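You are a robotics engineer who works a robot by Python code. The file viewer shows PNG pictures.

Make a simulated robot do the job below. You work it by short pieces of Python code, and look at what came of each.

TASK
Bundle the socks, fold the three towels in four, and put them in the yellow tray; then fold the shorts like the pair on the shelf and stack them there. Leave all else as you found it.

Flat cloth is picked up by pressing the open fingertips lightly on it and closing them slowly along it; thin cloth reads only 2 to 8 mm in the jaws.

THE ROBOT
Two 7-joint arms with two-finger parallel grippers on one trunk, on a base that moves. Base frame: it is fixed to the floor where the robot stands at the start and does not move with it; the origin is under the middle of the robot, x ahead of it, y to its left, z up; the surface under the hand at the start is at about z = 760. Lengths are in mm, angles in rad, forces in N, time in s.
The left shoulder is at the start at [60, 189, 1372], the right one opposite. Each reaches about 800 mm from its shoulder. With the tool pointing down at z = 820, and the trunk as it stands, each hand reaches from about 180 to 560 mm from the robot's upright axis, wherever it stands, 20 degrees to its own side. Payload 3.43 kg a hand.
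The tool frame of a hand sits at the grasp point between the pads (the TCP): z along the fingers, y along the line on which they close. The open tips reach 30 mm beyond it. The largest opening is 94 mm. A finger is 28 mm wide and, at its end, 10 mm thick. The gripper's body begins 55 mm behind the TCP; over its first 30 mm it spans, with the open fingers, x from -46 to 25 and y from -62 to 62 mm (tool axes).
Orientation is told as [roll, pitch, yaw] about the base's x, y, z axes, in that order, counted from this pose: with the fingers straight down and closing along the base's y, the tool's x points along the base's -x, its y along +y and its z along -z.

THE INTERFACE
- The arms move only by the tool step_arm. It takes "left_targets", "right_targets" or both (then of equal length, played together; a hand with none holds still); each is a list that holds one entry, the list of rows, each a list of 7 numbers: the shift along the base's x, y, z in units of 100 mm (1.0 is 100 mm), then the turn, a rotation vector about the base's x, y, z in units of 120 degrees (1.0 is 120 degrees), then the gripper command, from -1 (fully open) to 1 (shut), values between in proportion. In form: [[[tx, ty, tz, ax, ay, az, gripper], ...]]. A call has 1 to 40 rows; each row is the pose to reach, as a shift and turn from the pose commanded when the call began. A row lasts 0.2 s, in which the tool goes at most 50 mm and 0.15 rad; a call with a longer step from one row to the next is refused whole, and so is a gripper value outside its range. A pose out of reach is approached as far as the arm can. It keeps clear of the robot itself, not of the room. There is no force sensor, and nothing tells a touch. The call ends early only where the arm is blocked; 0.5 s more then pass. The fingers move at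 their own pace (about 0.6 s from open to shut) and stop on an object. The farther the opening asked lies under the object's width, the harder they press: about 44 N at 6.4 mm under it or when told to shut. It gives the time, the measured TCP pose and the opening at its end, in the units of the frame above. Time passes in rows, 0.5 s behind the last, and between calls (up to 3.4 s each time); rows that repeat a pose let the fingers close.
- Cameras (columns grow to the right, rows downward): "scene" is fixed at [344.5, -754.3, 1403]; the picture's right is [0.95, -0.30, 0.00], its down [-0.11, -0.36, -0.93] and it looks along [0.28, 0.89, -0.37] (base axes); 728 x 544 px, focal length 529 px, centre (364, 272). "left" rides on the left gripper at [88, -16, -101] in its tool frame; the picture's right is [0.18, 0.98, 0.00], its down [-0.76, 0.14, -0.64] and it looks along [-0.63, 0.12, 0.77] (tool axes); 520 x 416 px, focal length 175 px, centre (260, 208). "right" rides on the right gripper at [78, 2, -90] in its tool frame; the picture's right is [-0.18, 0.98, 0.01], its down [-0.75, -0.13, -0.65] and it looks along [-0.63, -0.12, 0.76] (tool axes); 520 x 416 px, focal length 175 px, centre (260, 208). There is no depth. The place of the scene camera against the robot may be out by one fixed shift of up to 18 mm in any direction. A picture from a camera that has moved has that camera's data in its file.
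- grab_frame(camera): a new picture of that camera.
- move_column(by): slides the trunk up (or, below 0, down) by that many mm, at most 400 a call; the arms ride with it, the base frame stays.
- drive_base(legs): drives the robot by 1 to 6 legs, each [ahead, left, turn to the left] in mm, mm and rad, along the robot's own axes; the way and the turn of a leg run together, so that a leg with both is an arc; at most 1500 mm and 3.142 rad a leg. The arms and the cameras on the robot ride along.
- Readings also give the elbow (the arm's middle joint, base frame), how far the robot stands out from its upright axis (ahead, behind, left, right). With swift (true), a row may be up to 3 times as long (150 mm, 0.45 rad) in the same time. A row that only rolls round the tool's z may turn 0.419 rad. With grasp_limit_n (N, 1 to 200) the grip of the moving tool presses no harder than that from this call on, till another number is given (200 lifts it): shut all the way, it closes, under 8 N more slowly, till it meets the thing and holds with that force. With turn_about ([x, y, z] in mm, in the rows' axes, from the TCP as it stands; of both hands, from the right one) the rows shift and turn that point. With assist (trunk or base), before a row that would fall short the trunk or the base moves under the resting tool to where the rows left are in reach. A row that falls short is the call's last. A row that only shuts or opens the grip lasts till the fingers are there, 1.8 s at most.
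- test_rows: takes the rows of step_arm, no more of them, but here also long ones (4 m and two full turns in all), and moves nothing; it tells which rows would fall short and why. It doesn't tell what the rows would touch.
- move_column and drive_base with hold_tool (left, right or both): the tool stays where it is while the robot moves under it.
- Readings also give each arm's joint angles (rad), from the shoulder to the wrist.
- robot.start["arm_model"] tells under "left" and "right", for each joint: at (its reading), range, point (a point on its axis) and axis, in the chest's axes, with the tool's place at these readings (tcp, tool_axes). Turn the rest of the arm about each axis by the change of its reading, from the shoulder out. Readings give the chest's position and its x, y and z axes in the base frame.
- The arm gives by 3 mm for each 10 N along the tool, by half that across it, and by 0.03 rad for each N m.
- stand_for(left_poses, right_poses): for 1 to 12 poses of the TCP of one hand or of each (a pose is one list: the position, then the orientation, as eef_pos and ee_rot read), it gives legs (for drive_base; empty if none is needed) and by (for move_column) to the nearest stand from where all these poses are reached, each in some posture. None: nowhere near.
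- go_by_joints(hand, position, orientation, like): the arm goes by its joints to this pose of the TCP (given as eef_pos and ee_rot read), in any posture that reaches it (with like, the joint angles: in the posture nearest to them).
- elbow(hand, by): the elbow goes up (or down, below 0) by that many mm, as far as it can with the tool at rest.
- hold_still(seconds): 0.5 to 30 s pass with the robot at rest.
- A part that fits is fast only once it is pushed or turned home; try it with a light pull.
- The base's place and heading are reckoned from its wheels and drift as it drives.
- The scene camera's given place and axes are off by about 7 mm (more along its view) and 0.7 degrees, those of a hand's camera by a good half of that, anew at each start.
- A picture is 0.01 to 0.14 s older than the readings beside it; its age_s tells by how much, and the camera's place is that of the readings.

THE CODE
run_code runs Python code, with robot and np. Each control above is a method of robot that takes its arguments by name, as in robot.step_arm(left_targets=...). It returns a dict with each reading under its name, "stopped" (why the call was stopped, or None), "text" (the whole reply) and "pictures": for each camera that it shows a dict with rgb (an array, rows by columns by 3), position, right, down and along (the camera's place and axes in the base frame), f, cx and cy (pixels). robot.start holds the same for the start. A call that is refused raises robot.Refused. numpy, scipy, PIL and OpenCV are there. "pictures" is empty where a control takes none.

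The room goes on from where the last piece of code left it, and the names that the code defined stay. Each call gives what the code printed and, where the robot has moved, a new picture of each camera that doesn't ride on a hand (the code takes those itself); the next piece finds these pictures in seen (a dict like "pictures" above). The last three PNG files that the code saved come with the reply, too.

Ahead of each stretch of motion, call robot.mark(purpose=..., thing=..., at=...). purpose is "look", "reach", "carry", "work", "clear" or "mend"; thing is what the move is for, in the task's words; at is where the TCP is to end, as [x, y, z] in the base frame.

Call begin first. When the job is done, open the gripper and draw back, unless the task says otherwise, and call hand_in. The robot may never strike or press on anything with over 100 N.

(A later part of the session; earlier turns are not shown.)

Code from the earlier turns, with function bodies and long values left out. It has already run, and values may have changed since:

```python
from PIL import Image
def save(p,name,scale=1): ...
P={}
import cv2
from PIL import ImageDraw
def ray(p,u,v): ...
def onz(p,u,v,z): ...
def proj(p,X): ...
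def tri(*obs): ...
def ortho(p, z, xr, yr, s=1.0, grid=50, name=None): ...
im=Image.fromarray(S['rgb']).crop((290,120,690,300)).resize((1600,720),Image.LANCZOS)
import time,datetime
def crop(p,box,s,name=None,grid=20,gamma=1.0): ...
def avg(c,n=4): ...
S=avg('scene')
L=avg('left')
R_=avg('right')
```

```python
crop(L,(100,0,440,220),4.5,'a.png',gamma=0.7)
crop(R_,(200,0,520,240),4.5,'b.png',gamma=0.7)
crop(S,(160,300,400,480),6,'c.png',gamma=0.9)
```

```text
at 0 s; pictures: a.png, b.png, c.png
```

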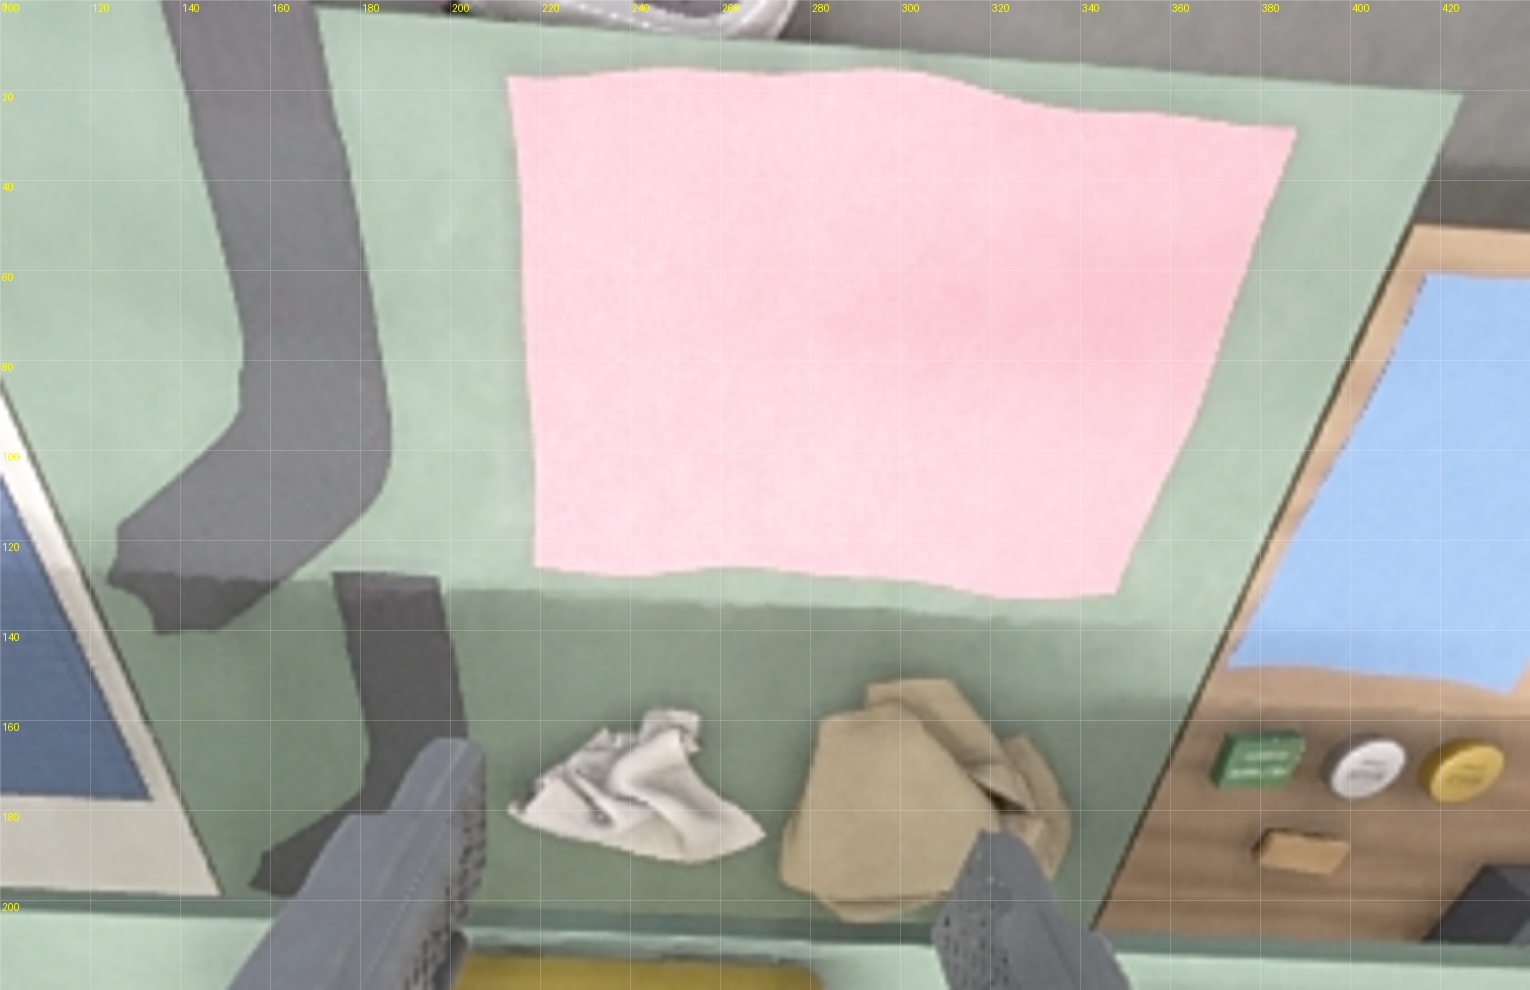

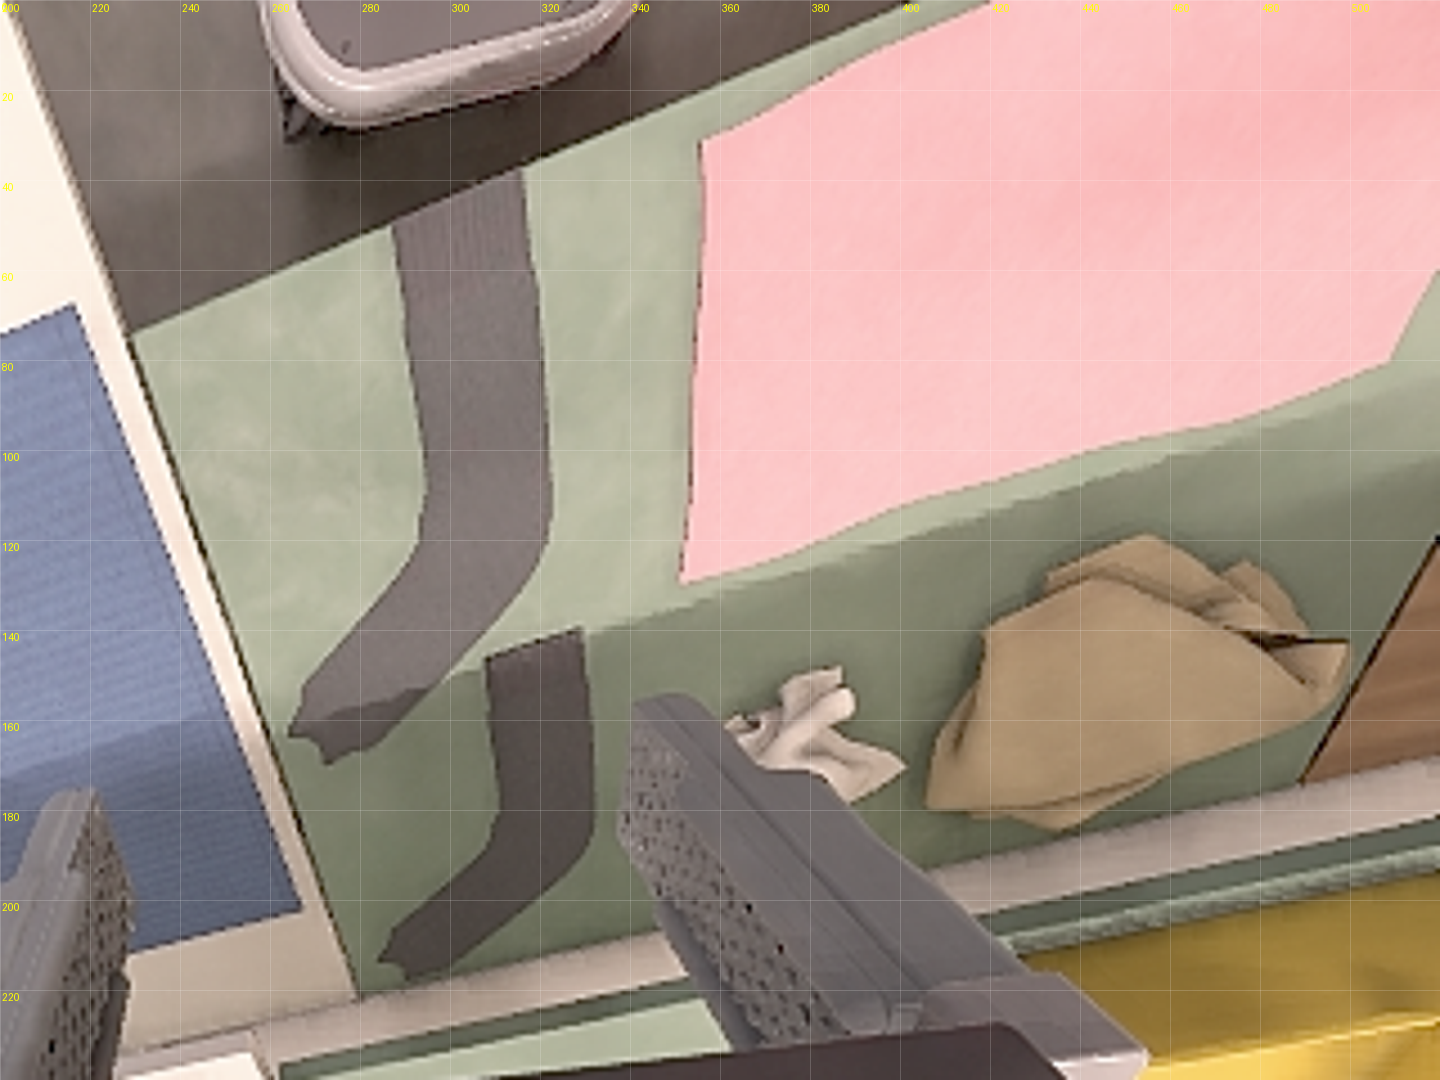

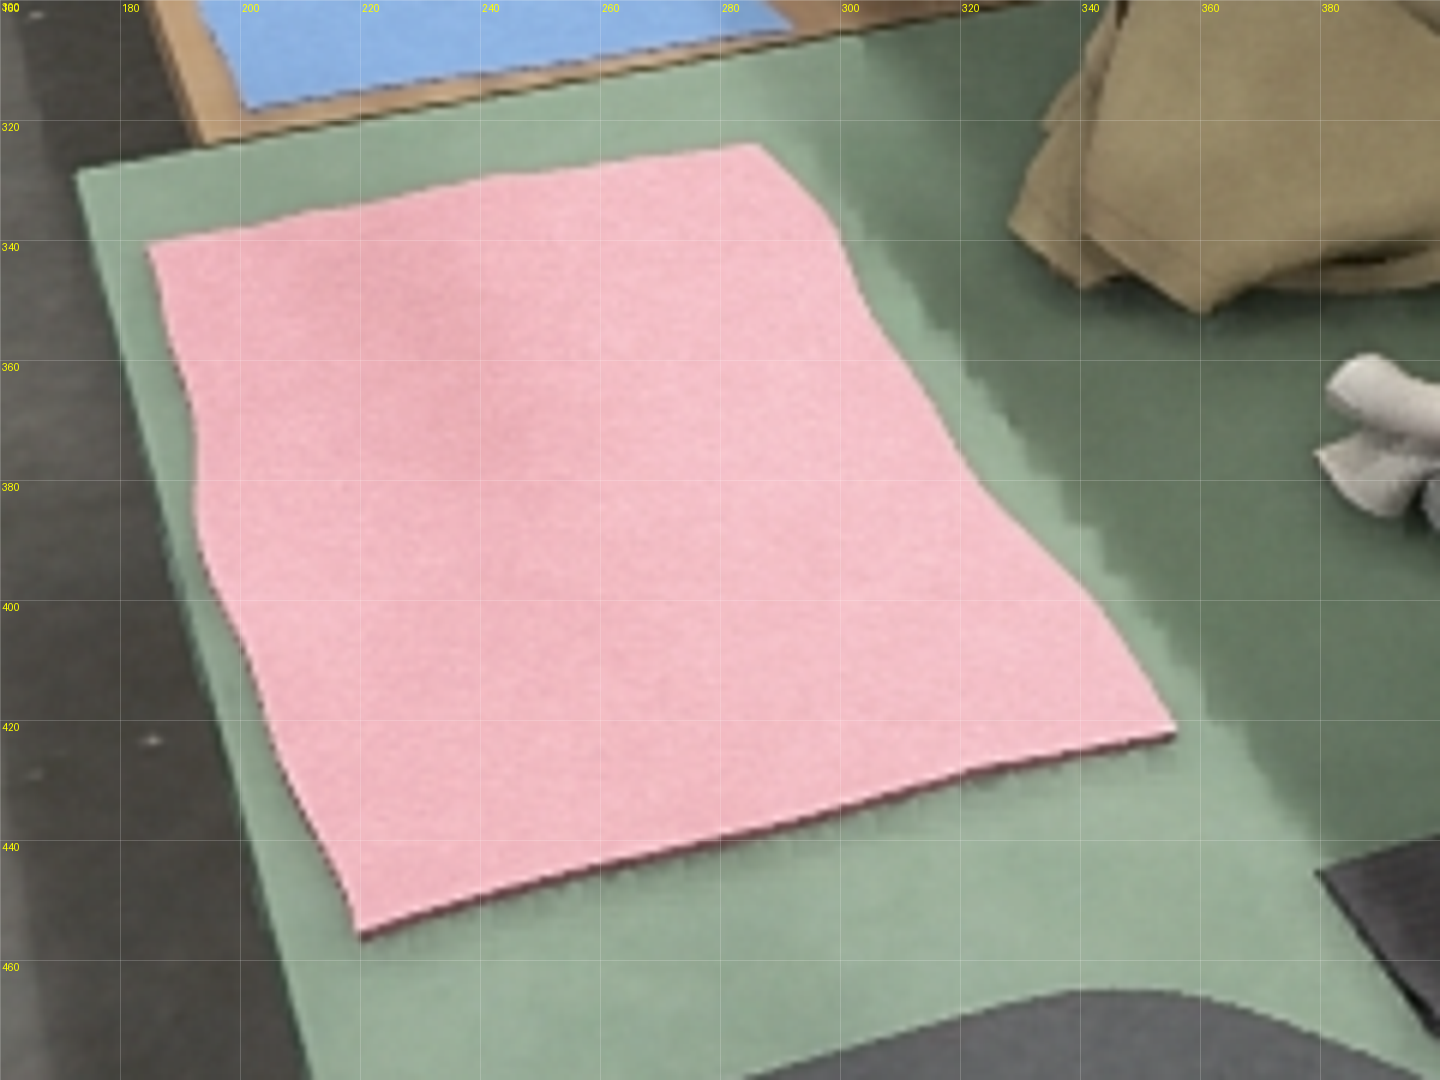

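```python
from scipy.spatial.transform import Rotation as Ro
from scipy.optimize import least_squares
R0=np.diag([-1.,1,-1])
def Rtool(rpy): return Ro.from_euler('xyz',rpy).as_matrix()@R0
def corr(p,x):
    # x: shift in camera axes (mm), turn in camera axes (rad)
    M=np.stack([p['right'],p['down'],p['along']],1)
    q=dict(p); q['position']=p['position']+M@x[:3]
    M2=M@Ro.from_rotvec(x[3:6]).as_matrix()
    q['right'],q['down'],q['along']=M2.T
    return q
obs=[(3,{'S':(219.5,455),'L':(212.7,16.7),'R':(355.8,31.3)}),
(3,{'S':(356,421.5),'L':(218.7,125.7),'R':(351.5,129.3)}),
(3,{'S':(184.5,340.8),'L':(388.2,28.5)}),
(3,{'S':(286.5,323.8),'L':(347.8,131.7),'R':(508.8,80.5)}),
(0,{'S':(172.6,328.5),'L':(425,21)}),
(0,{'S':(648.5,489.5),'R':(279.5,222)}),
(0,{'S':(393,290),'R':(489.5,174.5)}),
(2,{'S':(379.5,445),'L':(197.5,128.3),'R':(329.5,139.4)}),
(5,{'S':(402,472.5),'L':(173.8,127.2),'R':(307.5,146.5)}),
(2,{'S':(217.8,501),'R':(316,37)}),
(2,{'S':(227,537.5),'R':(286.7,50)}),
(2,{'S':(483,532),'L':(134.3,140.7),'R':(272.5,170)}),
(2,{'S':(611.5,484),'L':(155,197),'R':(283.5,213)}),
(2,{'S':(596.5,529.7),'L':(134,177.5),'R':(267,202.5)}),
(1,{'S':(201,318.7),'L':(417,60.5)}),
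(1,{'S':(292,305),'L':(373,148)})]
cams={'S':S,'L':L,'R':R_}
st=robot.start
def tp(h,x,r=st): return np.array(r[h+'_eef_pos'])+Rtool(r[h+'_ee_rot'])@np.array(x,float)
fx=[('S',tp('right',[14,-57,30]),(277.5,195),3),('S',tp('right',[-14,-57,30]),(309.5,193.5),3),('S',tp('right',[14,47,30]),(264,173.5),3),
('L',tp('left',[14,-52,30]),(201,164.5),1.5),('L',tp('left',[14,52,30]),(321.5,184.7),1.5),
('R',tp('right',[14,-52,30]),(216.5,175.5),1.5),('R',tp('right',[14,52,30]),(348,154.5),1.5)]
for c,X,uv,s in fx: print(c,proj(cams[c],X).round(1),uv)
n=len(obs)
def res(x):
    C={c:corr(cams[c],x[6*i:6*i+6]) for i,c in enumerate('SLR')}
    zt=x[18];out=[]
    for k,(dz,o) in enumerate(obs):
        X=np.array([x[19+2*k],x[20+2*k],zt+dz])
        for c,uv in o.items(): out+=list((proj(C[c],X)-uv)/0.6)
    for c,X,uv,s in fx: out+=list((proj(C[c],X)-uv)/s)
    out+=list(x[0:3]/12)+list(x[3:6]/0.008)+list(x[6:9]/3.5)+list(x[9:12]/0.007)+list(x[12:15]/3.5)+list(x[15:18]/0.007)+[(zt-760)/10]
    return np.array(out)
x0=np.zeros(19+2*n);x0[18]=760
for k,(dz,o) in enumerate(obs): x0[19+2*k:21+2*k]=onz(S,*o['S'],760)[:2]
sol=least_squares(res,x0,x_scale='jac');x=sol.x
np.set_printoptions(suppress=True,precision=3,linewidth=160)
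print(x[:18].reshape(3,6),x[18],np.sqrt(np.mean(sol.fun**2)));print(x[19:].reshape(-1,2).round(1)); print(sol.fun.round(1))
CAL={'scene':x[0:6].copy(),'left':x[6:12].copy(),'right':x[12:18].copy()}
```

```text
S [273.1 192.8] (277.5, 195)
S [303.8 190.9] (309.5, 193.5)
S [260.  171.1] (264, 173.5)
L [202.4 168.8] (201, 164.5)
L [321.7 188.6] (321.5, 184.7)
R [209.2 178.4] (216.5, 175.5)
R [346.2 156.6] (348, 154.5)
[[-3.474  4.962 -1.119  0.013  0.001 -0.012]
 [ 0.454  3.029  2.184  0.001 -0.001  0.002]
 [-4.98   3.627 -6.148  0.002  0.007  0.001]] 757.038682103831 0.5709742981766719
[[ 325.5   32.5]
 [ 582.1   56.5]
 [ 263.6  482. ]
 [ 521.1  505.7]
 [ 233.5  566.9]
 [ 994.8 -245.4]
 [ 876.8  656. ]
 [ 604.6  -18.3]
 [ 616.8  -98.9]
 [ 317.4  -72.6]
 [ 327.8 -149.6]
 [ 689.8 -245.3]
 [ 942.3 -219.9]
 [ 854.8 -290.2]
 [ 305.4  603.9]
 [ 556.9  628. ]]
[ 0.1  0.6 -0.   0.4  0.4 -0.3 -0.1  0.2  0.3 -0.2 -0.1  0.4  0.   0.4  0.2  0.1 -0.1  0.4 -0.4  0.7  0.2 -0.4  0.4 -0.1  0.  -0.3  0.2  0.1  0.6 -0.5 -0.1
 -0.7 -0.4 -0.2 -0.2 -0.7 -0.6 -0.3 -0.3  0.4 -0.8 -0.3 -0.8  0.6 -0.2  1.  -0.2 -0.5 -0.6  0.1  1.1  0.9  1.2 -1.3 -0.1 -0.3  0.6 -0.4 -1.3  0.5 -0.1  0.5
  0.7 -0.9  0.4  1.6  0.   0.1 -0.3 -0.   0.5  0.   0.3  0.   0.1 -0.2 -0.2 -0.6 -0.4 -0.1  0.  -0.4 -0.5 -0.4  0.  -0.2 -0.   0.2  0.5  0.1 -0.3  0.1 -0.6
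  0.1 -0.3  0.4 -0.1  1.7  0.2 -1.5  0.1  0.9  0.6  0.2 -0.1  0.3 -1.4  1.  -1.8  0.3  1.   0.2 -0.3]
at 0 s; pictures: none, as the robot has not moved
```

```python
TH=0.1327; TO=np.array([293.6,116.4,757.0])
RT=Ro.from_euler('z',TH).as_matrix()
# odometry-frame correction (changes after driving)
ODO={'R':np.eye(3),'t':np.zeros(3)}   # true = R@told+t
def T2B(p): return ODO['R'].T@(TO+RT@np.asarray(p,float)-ODO['t'])
def B2T(p): return RT.T@(ODO['R']@np.asarray(p,float)+ODO['t']-TO)
def RB(): return ODO['R'].T@RT
def toT(p,c):
    q=corr(p,CAL[c])
    if c=='scene':
        q['position']=RT.T@(q['position']-TO); M=RT.T
    else:
        q['position']=B2T(q['position']); M=RB().T
    for k in('right','down','along'): q[k]=M@q[k]
    q['raw']={k:v for k,v in p.items() if k!='rgb'}; q['cam']=c
    return q
HIST=[]
def look(c,n=2):
    q=toT(avg(c,n),c); HIST.append(q); return q
S0,L0,R0_=toT(S,'scene'),toT(L,'left'),toT(R_,'right')
for k in range(n): print(k,B2T([x[19+2*k],x[20+2*k],757]).round(0))
crop(S0,(330,140,560,250),6.5,'a.png')
crop(L0,(40,190,500,310),3.4,'b.png')
crop(R0_,(200,180,520,310),4.5,'c.png')
print(B2T([0,0,0]))
```

```text
0 [ 21. -87.   0.]
1 [278. -98.   0.]
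2 [ 19. 366.   0.]
3 [277. 356.   0.]
4 [  0. 454.   0.]
5 [ 647. -451.    0.]
6 [649. 458.   0.]
7 [ 290. -175.    0.]
8 [ 292. -256.    0.]
9 [  -1. -191.    0.]
10 [  -1. -268.    0.]
11 [ 345. -411.    0.]
12 [ 599. -419.    0.]
13 [ 502. -477.    0.]
14 [ 76. 482.   0.]
15 [329. 472.   0.]
[-306.42  -76.53 -757.  ]
at 0 s; pictures: a.png, b.png, c.png
```

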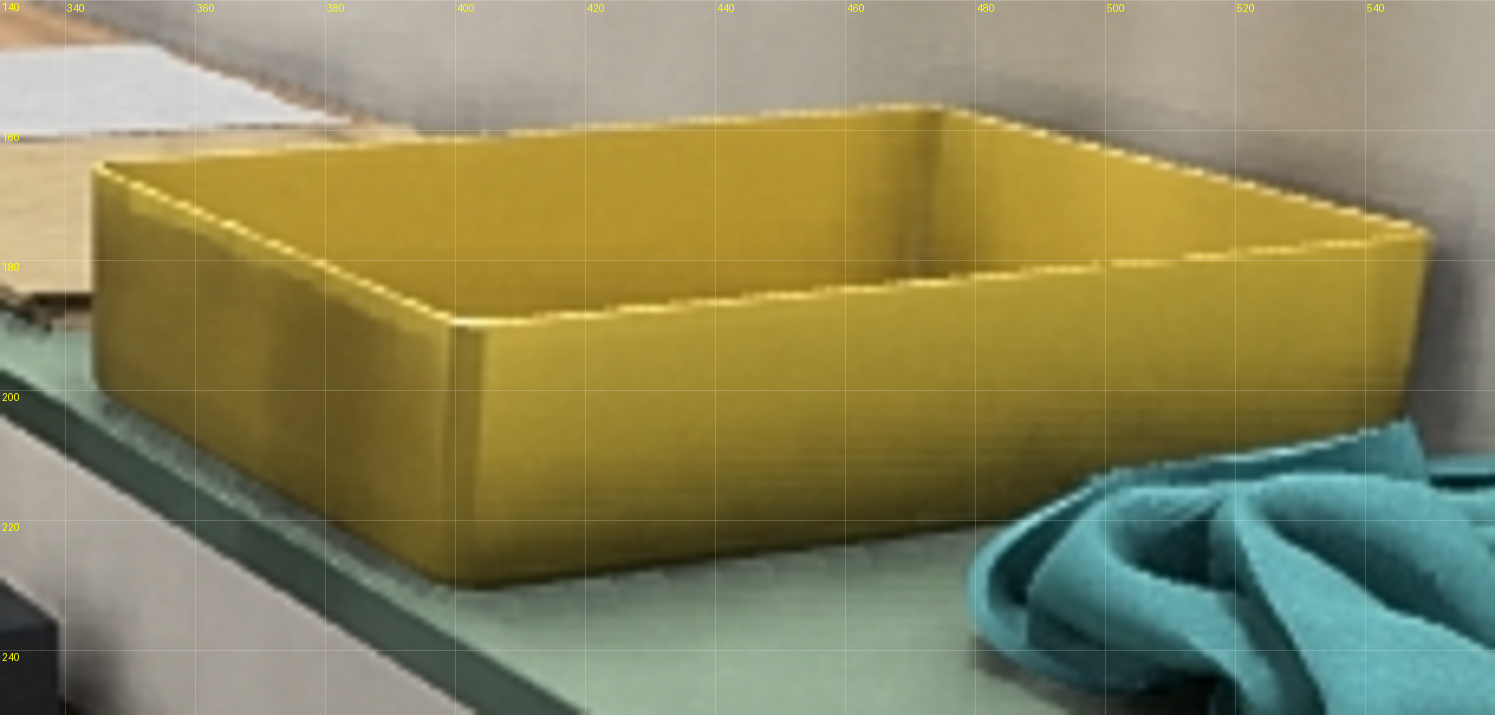

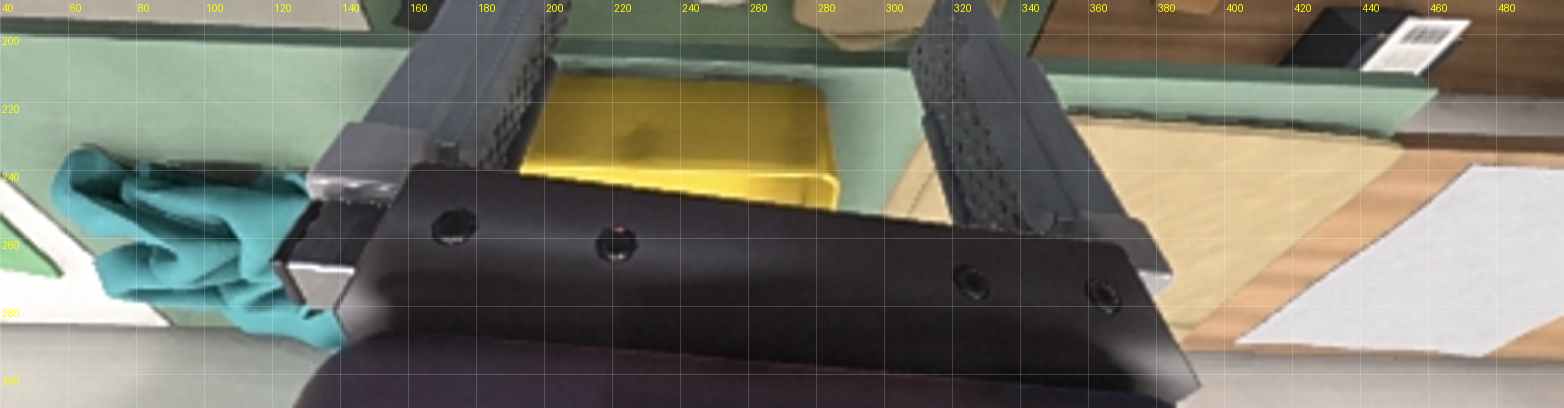

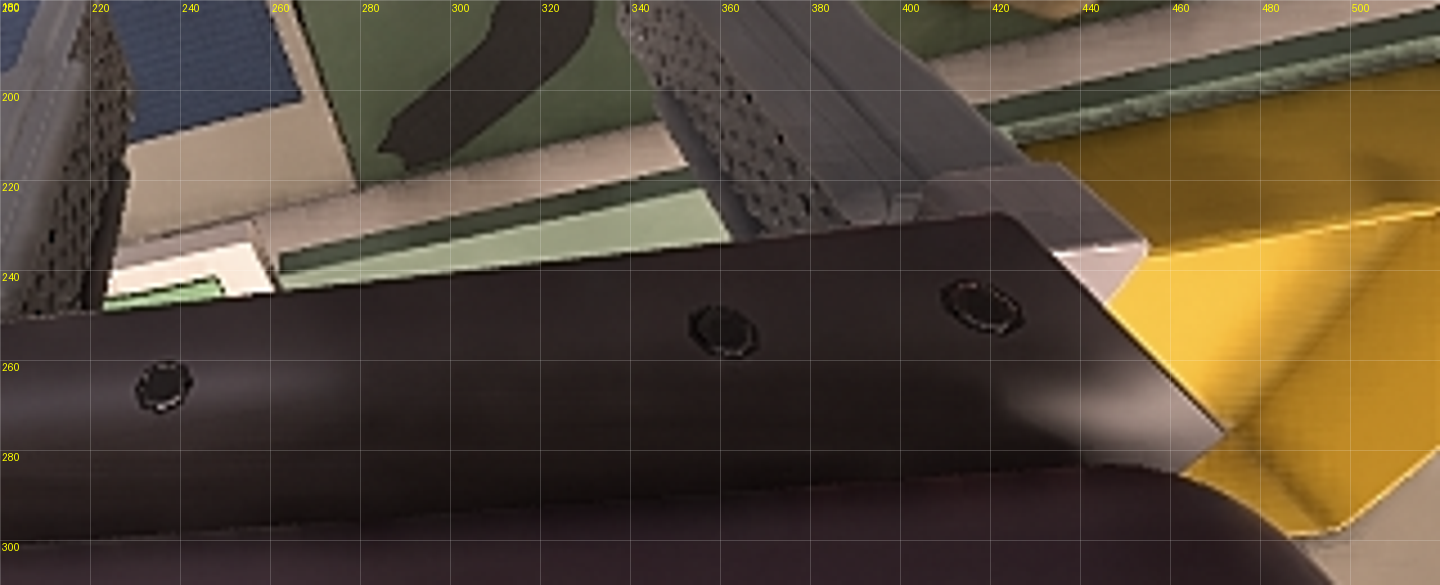

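```python
print('tray FL top',tri((S0,344.5,165.5),(L0,286,242.5)))
print('tray FL bottom',tri((S0,345,200),(L0,281,216)))
print('tray BR top',tri((S0,549.5,176),(R0_,492,300)))
print('shelf corner',tri((S0,516,307),(R0_,262,241)))
for z in (380,385,390):
    print(z,'shelf NR',onz(S0,516,307,z).round(),'BR',onz(S0,706,269,z).round(),'NL',onz(L0,463,216.5,z).round(),'tray bot',onz(S0,400,230.5,z).round(),onz(S0,345,200,z).round())
    print('  model shorts',onz(L0,452.5,234,z+8).round(),onz(S0,333,185,z+12).round(),onz(S0,394,160,z+8).round())
for z in (450,455,460): print(z,[onz(S0,*uv,z).round() for uv in [(344.5,165.5),(400,190),(549.5,176),(473,156)]])
```

```text
tray FL top (array([334.7,  92.7, 461.1]), [0.1, 0.1])
tray FL bottom (array([335.4,  90.6, 392.9]), [0.8, 0.8])
tray BR top (array([1205.2,  446.3,  303.3]), [13.8, 13.8])
shelf corner (array([ 319.3, -447.6,  388.5]), [0.6, 0.6])
380 shelf NR [ 334. -433.  380.] BR [ 669. -438.  380.] NL [330. 475. 380.] tray bot [ 356. -103.  380.] [355. 138. 380.]
  model shorts [376. 481. 388.] [366. 236. 392.] [670. 516. 388.]
385 shelf NR [ 326. -441.  385.] BR [ 655. -446.  385.] NL [326. 467. 385.] tray bot [ 348. -118.  385.] [347. 119. 385.]
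  model shorts [370. 473. 393.] [358. 213. 397.] [655. 489. 393.]
390 shelf NR [ 318. -449.  390.] BR [ 641. -454.  390.] NL [322. 459. 390.] tray bot [ 340. -133.  390.] [339. 100. 390.]
  model shorts [365. 464. 398.] [349. 191. 402.] [641. 461. 398.]
450 [array([359., 151., 450.]), array([ 355., -100.,  450.]), array([684., -97., 450.]), array([691., 162., 450.])]
455 [array([348., 125., 455.]), array([ 344., -120.,  455.]), array([ 664., -117.,  455.]), array([671., 135., 455.])]
460 [array([337.,  98., 460.]), array([ 333., -140.,  460.]), array([ 645., -137.,  460.]), array([652., 109., 460.])]
at 0 s; pictures: none, as the robot has not moved
```

```python
from scipy.spatial.transform import Slerp
from scipy.interpolate import PchipInterpolator
AM=robot.start['arm_model']
STATE={'r':robot.start}
CMD={}; G={'left':94.,'right':94.}
def meas(h,r=None):
    r=r or STATE['r']
    return B2T(r[h+'_eef_pos']), RB().T@Rtool(r[h+'_ee_rot'])
def sync(hs=('left','right')):
    for h in hs: CMD[h]=meas(h)
sync()
def ori(yaw=0,tilt=0,az=0):
    # fingers down, turned by yaw (deg); then leaned by tilt (deg) so that the tips point toward azimuth az (table frame)
    a=np.radians(az); ax=np.array([np.sin(a),-np.cos(a),0])
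    return Ro.from_rotvec(ax*np.radians(tilt)).as_matrix()@Ro.from_euler('z',yaw,degrees=True).as_matrix()@R0
def tip2tcp(p,R): return np.asarray(p,float)-30*R[:,2]
def tip(h,cmd=False):
    p,R=CMD[h] if cmd else meas(h); return p+30*R[:,2]
def lowest(R,w):
    # lowest point of the finger ends under the tip centre
    return max(abs(R[2,0])*14+abs(R[2,1])*(w/2+10),0)
def fk(h,q,r=None):
    r=r or STATE['r']; m=AM[h]
    Rm=np.eye(3);t=np.zeros(3);pts=[]
    for i in range(7):
        p=np.array(m['point'][i]);a=np.array(m['axis'][i]);a=a/np.linalg.norm(a)
        pts.append(Rm@p+t)
        Ri=Ro.from_rotvec(a*(q[i]-m['at'][i])).as_matrix()
        t=t+Rm@(p-Ri@p);Rm=Rm@Ri
    pts.append(Rm@np.array(m['tcp'])+t)
    C=np.array(r['chest axes']).T;c=np.array(r['chest position'])
    return np.array([B2T(c+C@p) for p in pts]), RB().T@C@Rm@np.array(m['tool_axes']).T
def shelf_clear(pts,rad=55):
    P_=np.concatenate([np.linspace(pts[i],pts[i+1],10) for i in (1,2,3,4,5)])
    d=np.hypot(np.maximum(300-P_[:,0],0),np.maximum(np.maximum(370-P_[:,2],P_[:,2]-392),0))
    return d.min()-rad
def report(r=None):
    r=r or STATE['r']
    if r.get('stopped'): print('STOPPED',r['stopped'])
    for h in('left','right'):
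        p,R=meas(h,r); pts,_=fk(h,r[h+'_joint angles'],r)
        e=p-CMD[h][0]; ea=Ro.from_matrix(R@CMD[h][1].T).as_rotvec()
        print(h,'tip',(p+30*R[:,2]).round(1),'err',e.round(1),ea.round(3),'open',r[h+'_opening'],'elbow',pts[3].round(),'shelf',round(shelf_clear(pts)),'q',np.round(r[h+'_joint angles'],2))
    xyh=r['robot x, y, heading']; print('t',r['time_s'],'base',B2T([xyh[0],xyh[1],757])[:2].round(),round(xyh[2]-TH,3),'shoulder z',round(r['chest position'][2]-757))
def plan(left=None,right=None,v=40,w=0.13,n=None,ease=True,smooth=True):
    # keys: (tip position, R, opening); None keeps the value before. Both lists have equal length.
    K={h:k for h,k in(('left',left),('right',right)) if k is not None}
    m=len(next(iter(K.values()))); D={}
    for h,ks in K.items():
        assert len(ks)==m
        ps=[tip(h,True)];Rs=[CMD[h][1]];gs=[G[h]]
        for k in ks:
            k=k or (None,None,None)
            ps.append(ps[-1] if k[0] is None else np.array(k[0],float));Rs.append(Rs[-1] if k[1] is None else k[1]);gs.append(gs[-1] if k[2] is None else float(k[2]))
        D[h]=(np.array(ps),Ro.from_matrix(np.array(Rs)),np.array(gs))
    vs=np.broadcast_to(np.array(v,float),(m,))
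    dt=np.full(m,1e-2)
    for h,(ps,Rs,gs) in D.items():
        dt=np.maximum(dt,np.linalg.norm(np.diff(ps,axis=0),axis=1)/vs)
        dt=np.maximum(dt,(Rs[1:]*Rs[:-1].inv()).magnitude()/w)
        dt=np.maximum(dt,np.abs(np.diff(gs))/25)
    T=np.r_[0,np.cumsum(dt)]
    N=n or max(1,int(np.ceil(T[-1]+(1.5 if ease else 0))))
    while True:
        s=np.arange(1,N+1)/N
        if ease and N>2:
            sp=np.ones(N); sp[0]=sp[-1]=0.4
            if N>5: sp[1]=sp[-2]=0.8
            s=np.cumsum(sp)/sp.sum()
        ts=np.minimum(s*T[-1],T[-1]); out={};ok=True
        for h,(ps,Rs,gs) in D.items():
            pp=PchipInterpolator(T,ps)(ts) if smooth and m>1 else np.stack([np.interp(ts,T,ps[:,i]) for i in range(3)],1)
            RR=Slerp(T,Rs)(ts); gg=np.interp(ts,T,gs)
            last=gs[0];g2=[]
            for i,g in enumerate(gg):
                fin=gs[min(np.searchsorted(T,ts[i]-1e-9),m)]
                if abs(g-fin)<4: g=fin
                if abs(g-last)>=4 or (g==fin and abs(g-last)>=3): last=g
                g2.append(last)
            tcp=pp-30*RR.as_matrix()[:,:,2]
            st=np.linalg.norm(np.diff(np.vstack([CMD[h][0],tcp]),axis=0),axis=1).max()
            Ra=Ro.concatenate([Ro.from_matrix(CMD[h][1][None]),RR]); sa=(Ra[1:]*Ra[:-1].inv()).magnitude().max()
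            if st>49 or sa>0.147: ok=False
            out[h]=[(tcp[i],RR[i].as_matrix(),g2[i]) for i in range(N)]
        if ok: return out
        N+=1
def torows(h,seq):
    p0,R0c=CMD[h];M=RB()
    return [[*(M@(p-p0)/100),*(M@Ro.from_matrix(R@R0c.T).as_rotvec()/np.radians(120)),float(np.clip(1-2*g/94,-1,1))] for p,R,g in seq]
def tolist(rows): return [[[float(a) for a in r] for r in rows]]
def test(pl):
    N=len(next(iter(pl.values())));idx=np.unique(np.linspace(0,N-1,min(N,40)).round().astype(int))
    r=robot.test_rows(**{h+'_targets':tolist(torows(h,[s[i] for i in idx])) for h,s in pl.items()})
    print(N,'rows:',r['text']);return r
def run(pl,quiet=False,**kw):
    N=len(next(iter(pl.values())))
    for a in range(0,N,40):
        part={h:s[a:a+40] for h,s in pl.items()}
        r=robot.step_arm(**{h+'_targets':tolist(torows(h,s)) for h,s in part.items()},**kw)
        STATE['r']=r
        for h,s in part.items(): CMD[h]=(s[-1][0],s[-1][1]);G[h]=s[-1][2]
        bad=r.get('stopped') or max(np.linalg.norm(meas(h)[0]-CMD[h][0]) for h in part)>15
        if bad:
            print('!!',r['text'][:900]); report(); sync(list(part)); raise RuntimeError('move fell short')
    if not quiet: report()
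    return r
def go(left=None,right=None,quiet=False,kw={},**k): return run(plan(left,right,**k),quiet,**kw)
def mark(purpose,thing,at): robot.mark(purpose=purpose,thing=thing,at=[float(round(a,1)) for a in T2B(np.array(at,float))])
def column(by,**k):
    STATE['r']=robot.move_column(by=float(by),**k);sync();report()
def basepose():
    xyh=STATE['r']['robot x, y, heading']; return B2T([xyh[0],xyh[1],757])[:2], xyh[2]-Ro.from_matrix(RB()).as_rotvec()[2]
def leg_to(u,v,th=0):
    p,h=basepose(); dth=th-h; d=Ro.from_euler('z',-h).as_matrix()[:2,:2]@(np.array([u,v])-p)
    if abs(dth)>1e-4:
        A=np.array([[np.sin(dth),-(1-np.cos(dth))],[1-np.cos(dth),np.sin(dth)]])/dth; d=np.linalg.solve(A,d)
    return [float(d[0]),float(d[1]),float(dth)]
def drive(u,v,th=0,**k):
    STATE['r']=robot.drive_base(legs=[leg_to(u,v,th)],**k);sync();report()
report()
print(leg_to(-250,-150))
pl=plan(left=[([200,-100,200],ori(-60),50)],right=[([200,-350,200],ori(38),50)])
r=test(pl);print(r.keys())
ortho(S0,2,(-50,660),(-480,-50),1.6,name='a.png');
```

```text
left tip [189.3  42.2 520.7] err [0. 0. 0.] [0. 0. 0.] open 94.1 elbow [-53.  78. 886.] shelf 262 q [-0.01  0.48 -0.06  1.76 -0.    0.94  0.02]
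right tip [  80.2 -355.6  533.9] err [0. 0. 0.] [0. 0. 0.] open 94.1 elbow [-150. -301.  907.] shelf 324 q [ 0.1   0.26  0.07  1.9  -0.    0.92 -0.09]
t 0.0 base [-306.  -80.] -0.135 shoulder z 615
[60.83843679917185, -65.61847756665685, 0.13470000000000004]
11 rows: every row is in reach
dict_keys(['stopped', 'text', 'every row is in reach', 'pictures'])
at 0 s; pictures: scene, a.png
```

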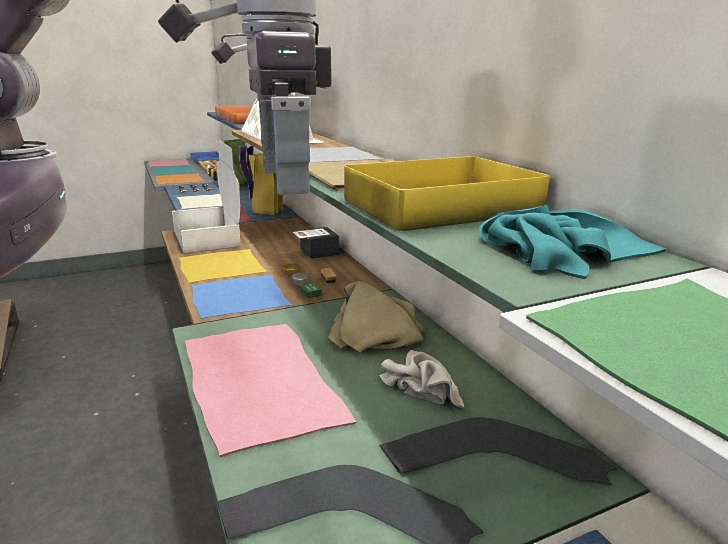

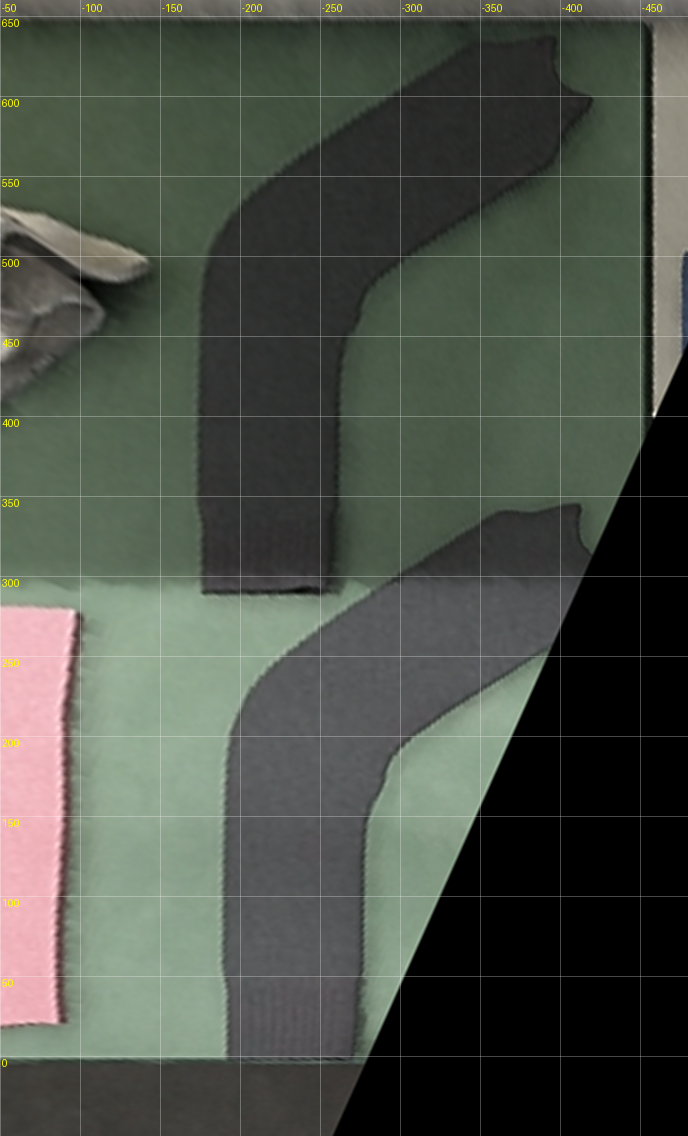

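```python
mark('reach','far sock',[318,-215,60])
drive(-250,-150)
column(-230)
RL=ori(-26,12,-26); RR_=ori(-10,15,-10)
pl=plan(left=[([290,-170,110],RL,36),([316,-215,25],RL,36)],right=[([260,-390,190],None,60),([300,-400,130],RR_,36)])
r=test(pl)
```

```text
left tip [228.1  34.4 520.3] err [0. 0. 0.] [0. 0. 0.] open 94.1 elbow [-15.  37. 886.] shelf 248 q [-0.01  0.48 -0.06  1.76 -0.    0.94  0.02]
right tip [ 172.3 -373.9  532.7] err [0. 0. 0.] [0. 0. 0.] open 94.1 elbow [ -62. -350.  907.] shelf 277 q [ 0.1   0.26  0.07  1.9   0.    0.92 -0.09]
t 1.7 base [-252. -145.] -0.002 shoulder z 615
left tip [225.   36.5 291.3] err [0. 0. 0.] [0. 0. 0.] open 94.1 elbow [-19.  40. 656.] shelf 47 q [-0.01  0.49 -0.08  1.77 -0.    0.95  0.02]
right tip [ 169.7 -371.4  304.4] err [0. 0. 0.] [0. 0. 0.] open 94.1 elbow [ -66. -348.  677.] shelf 98 q [ 0.1   0.25  0.09  1.88 -0.    0.92 -0.09]
t 5.1 base [-252. -145.] -0.002 shoulder z 384
12 rows: every row is in reach
at 5 s; pictures: scene
```

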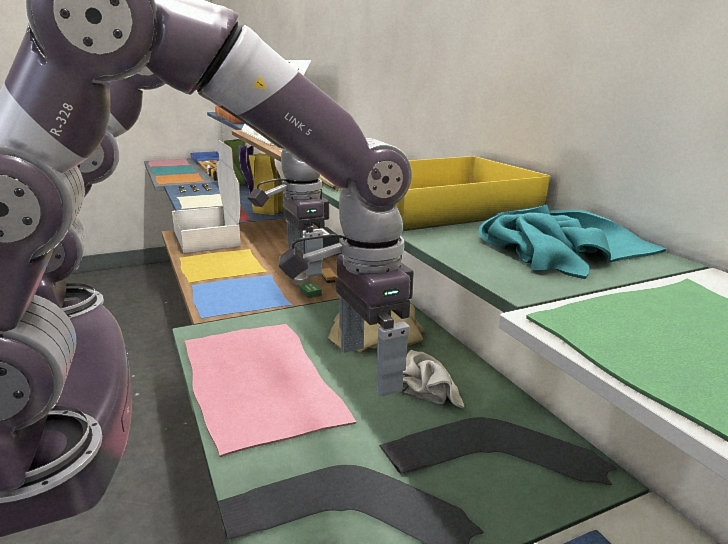

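```python
def onv(p,u,v,vv):
    o,d=ray(p,u,v); return o+d*(vv-o[1])/d[1]
S1=toT(seen['scene'],'scene'); L1=look('left');R1=look('right')
print('chest front',onv(S1,131,380,-145).round(),onv(S1,122,450,-145).round())
ortho(L1,2,(-50,680),(-480,480),1.4,name='a.png');ortho(R1,2,(-50,680),(-480,200),1.4,name='b.png');
```

```text
chest front [ -96. -145.  221.] [-124. -145.  107.]
at 5 s; pictures: a.png, b.png
```

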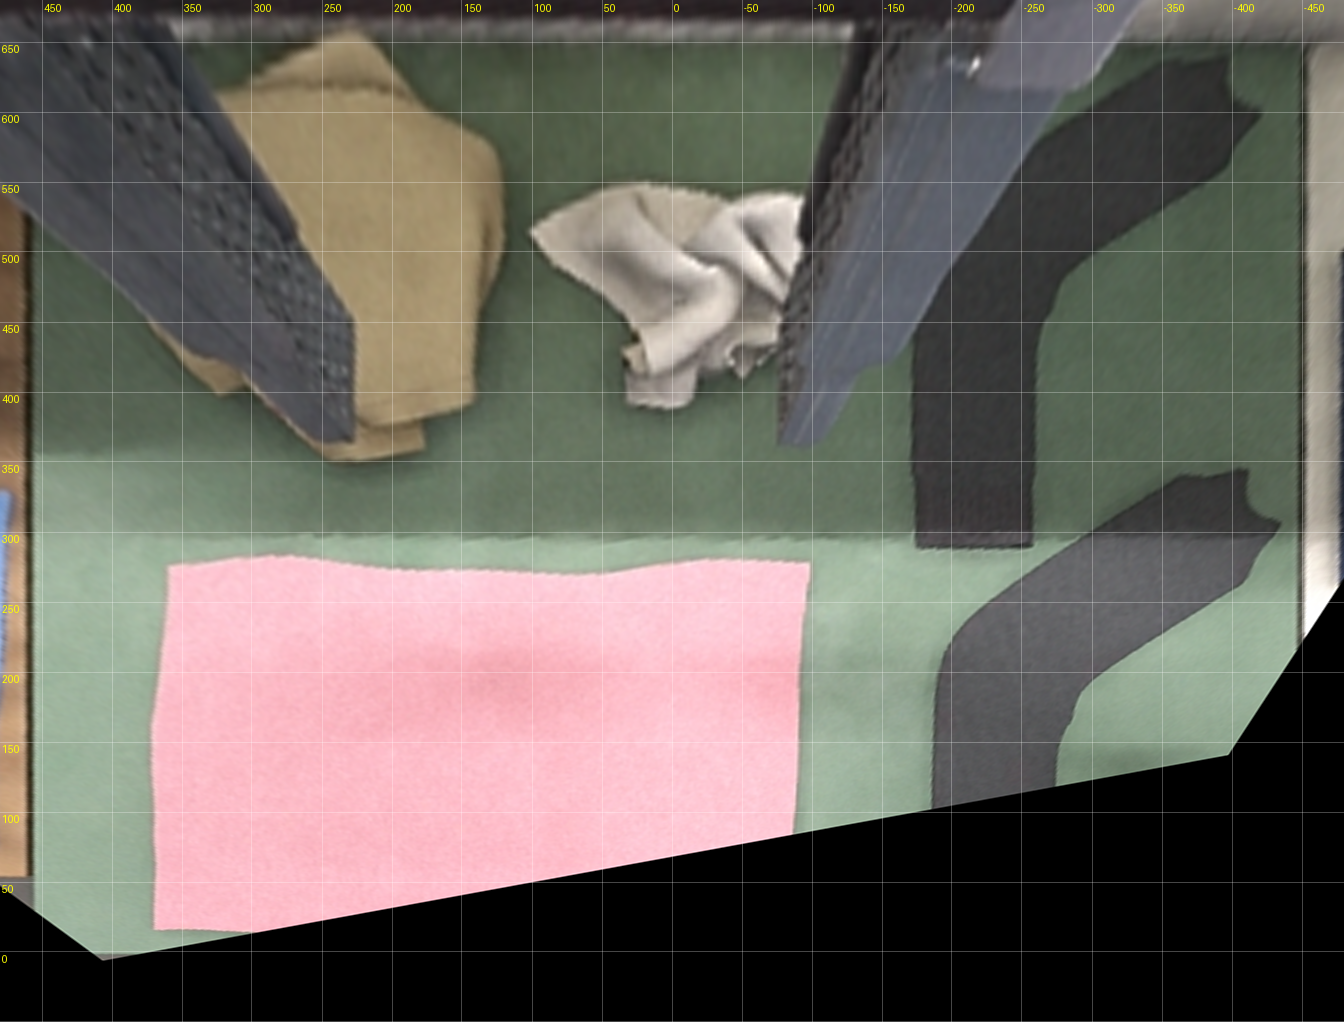

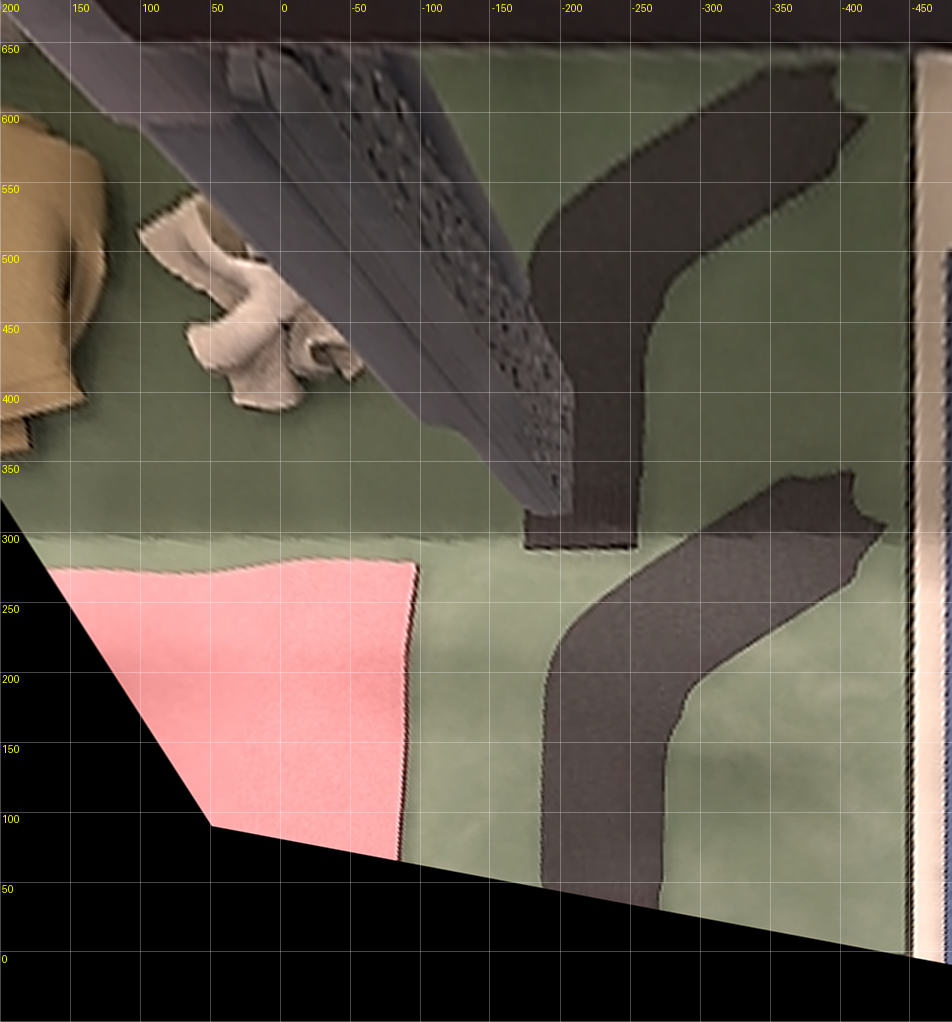

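```python
pl=plan(left=[([275,-160,120],RL,36),([316,-214,18],RL,36)],right=[([240,-390,180],RR_,50),([340,-385,90],RR_,36)])
test(pl);run(pl)
L2=look('left');save(L2,'a.png',2)
```

```text
12 rows: every row is in reach
left tip [ 315.2 -214.    18.3] err [-0.8  0.   0.3] [-0.001 -0.001  0.002] open 35.9 elbow [  91. -102.  435.] shelf 42 q [-0.47  1.29  0.02  1.13 -0.01  0.48  0.03]
right tip [ 339.2 -385.9   90.8] err [-0.8 -1.   0.8] [ 0.002 -0.001  0.   ] open 35.9 elbow [  92. -360.  519.] shelf -6 q [ 0.08  0.9   0.22  1.39 -0.06  0.36  0.15]
t 8.8 base [-252. -145.] -0.002 shoulder z 384
at 9 s; pictures: scene, a.png
```

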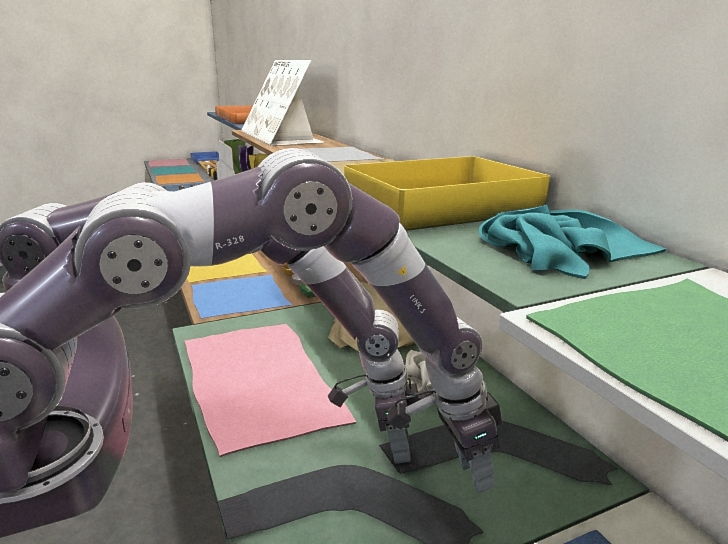

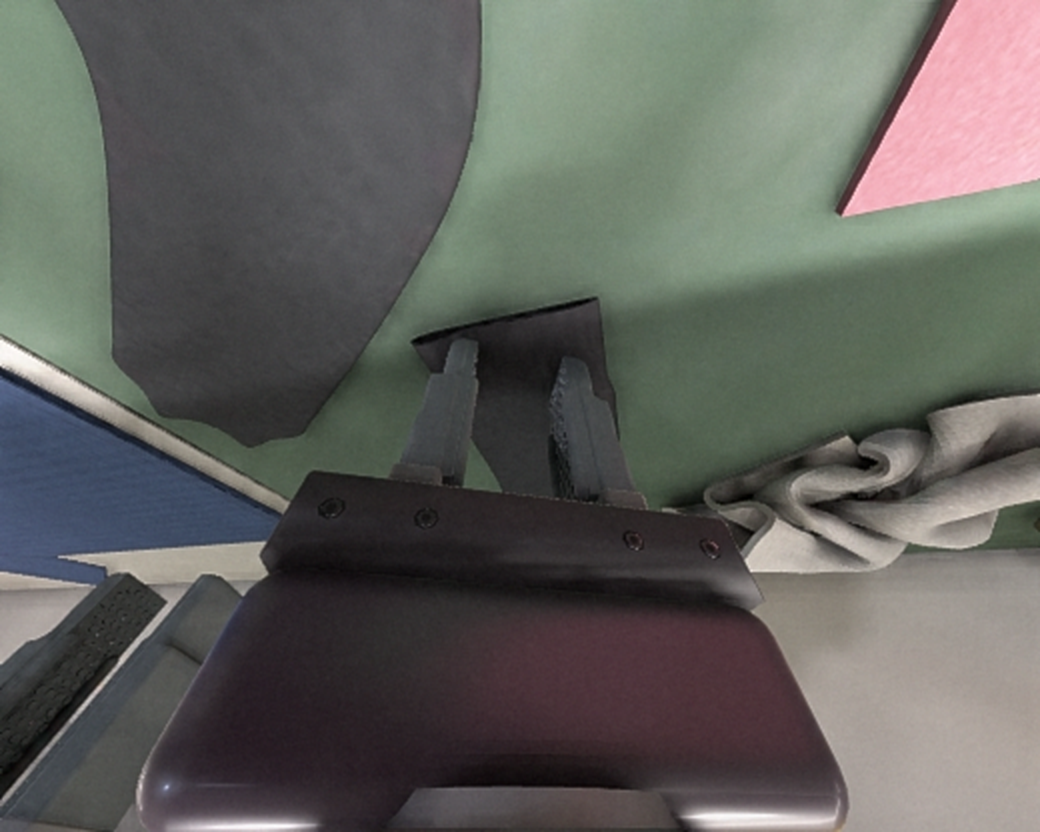

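```python
def shelf_clear(pts,rad=None):
    best=1e9
    for i,(ra,rb) in zip((1,2,3,4,5),((60,58),(58,56),(56,42),(42,36),(36,42))):
        P_=np.linspace(pts[i],pts[i+1],12); rr=np.linspace(ra,rb,12)
        uf=np.where(P_[:,1]<-410,293,318)
        d=np.hypot(np.maximum(uf-P_[:,0],0),np.maximum(np.maximum(370-P_[:,2],P_[:,2]-392),0))-rr
        best=min(best,d.min())
    return best
t0=time.time()
go(left=[([316,-214,1.0],None,None)],v=8)
print(time.time()-t0)
L2=look('left');crop(L2,(180,120,340,260),6,'a.png',gamma=0.7,grid=0);
```

```text
left tip [ 316.3 -214.4   13. ] err [ 0.2 -0.3 12. ] [-0.005 -0.001  0.001] open 35.9 elbow [  89. -101.  427.] shelf 77 q [-0.47  1.32  0.02  1.1   0.    0.49  0.02]
right tip [ 337.8 -385.6   90.8] err [-2.3 -0.6  0.8] [ 0.002 -0.003  0.   ] open 35.9 elbow [  90. -360.  518.] shelf 28 q [ 0.08  0.92  0.22  1.38 -0.06  0.36  0.15]
t 10.0 base [-252. -145.] -0.002 shoulder z 385
3.8128559589385986
at 10 s; pictures: scene, a.png
```

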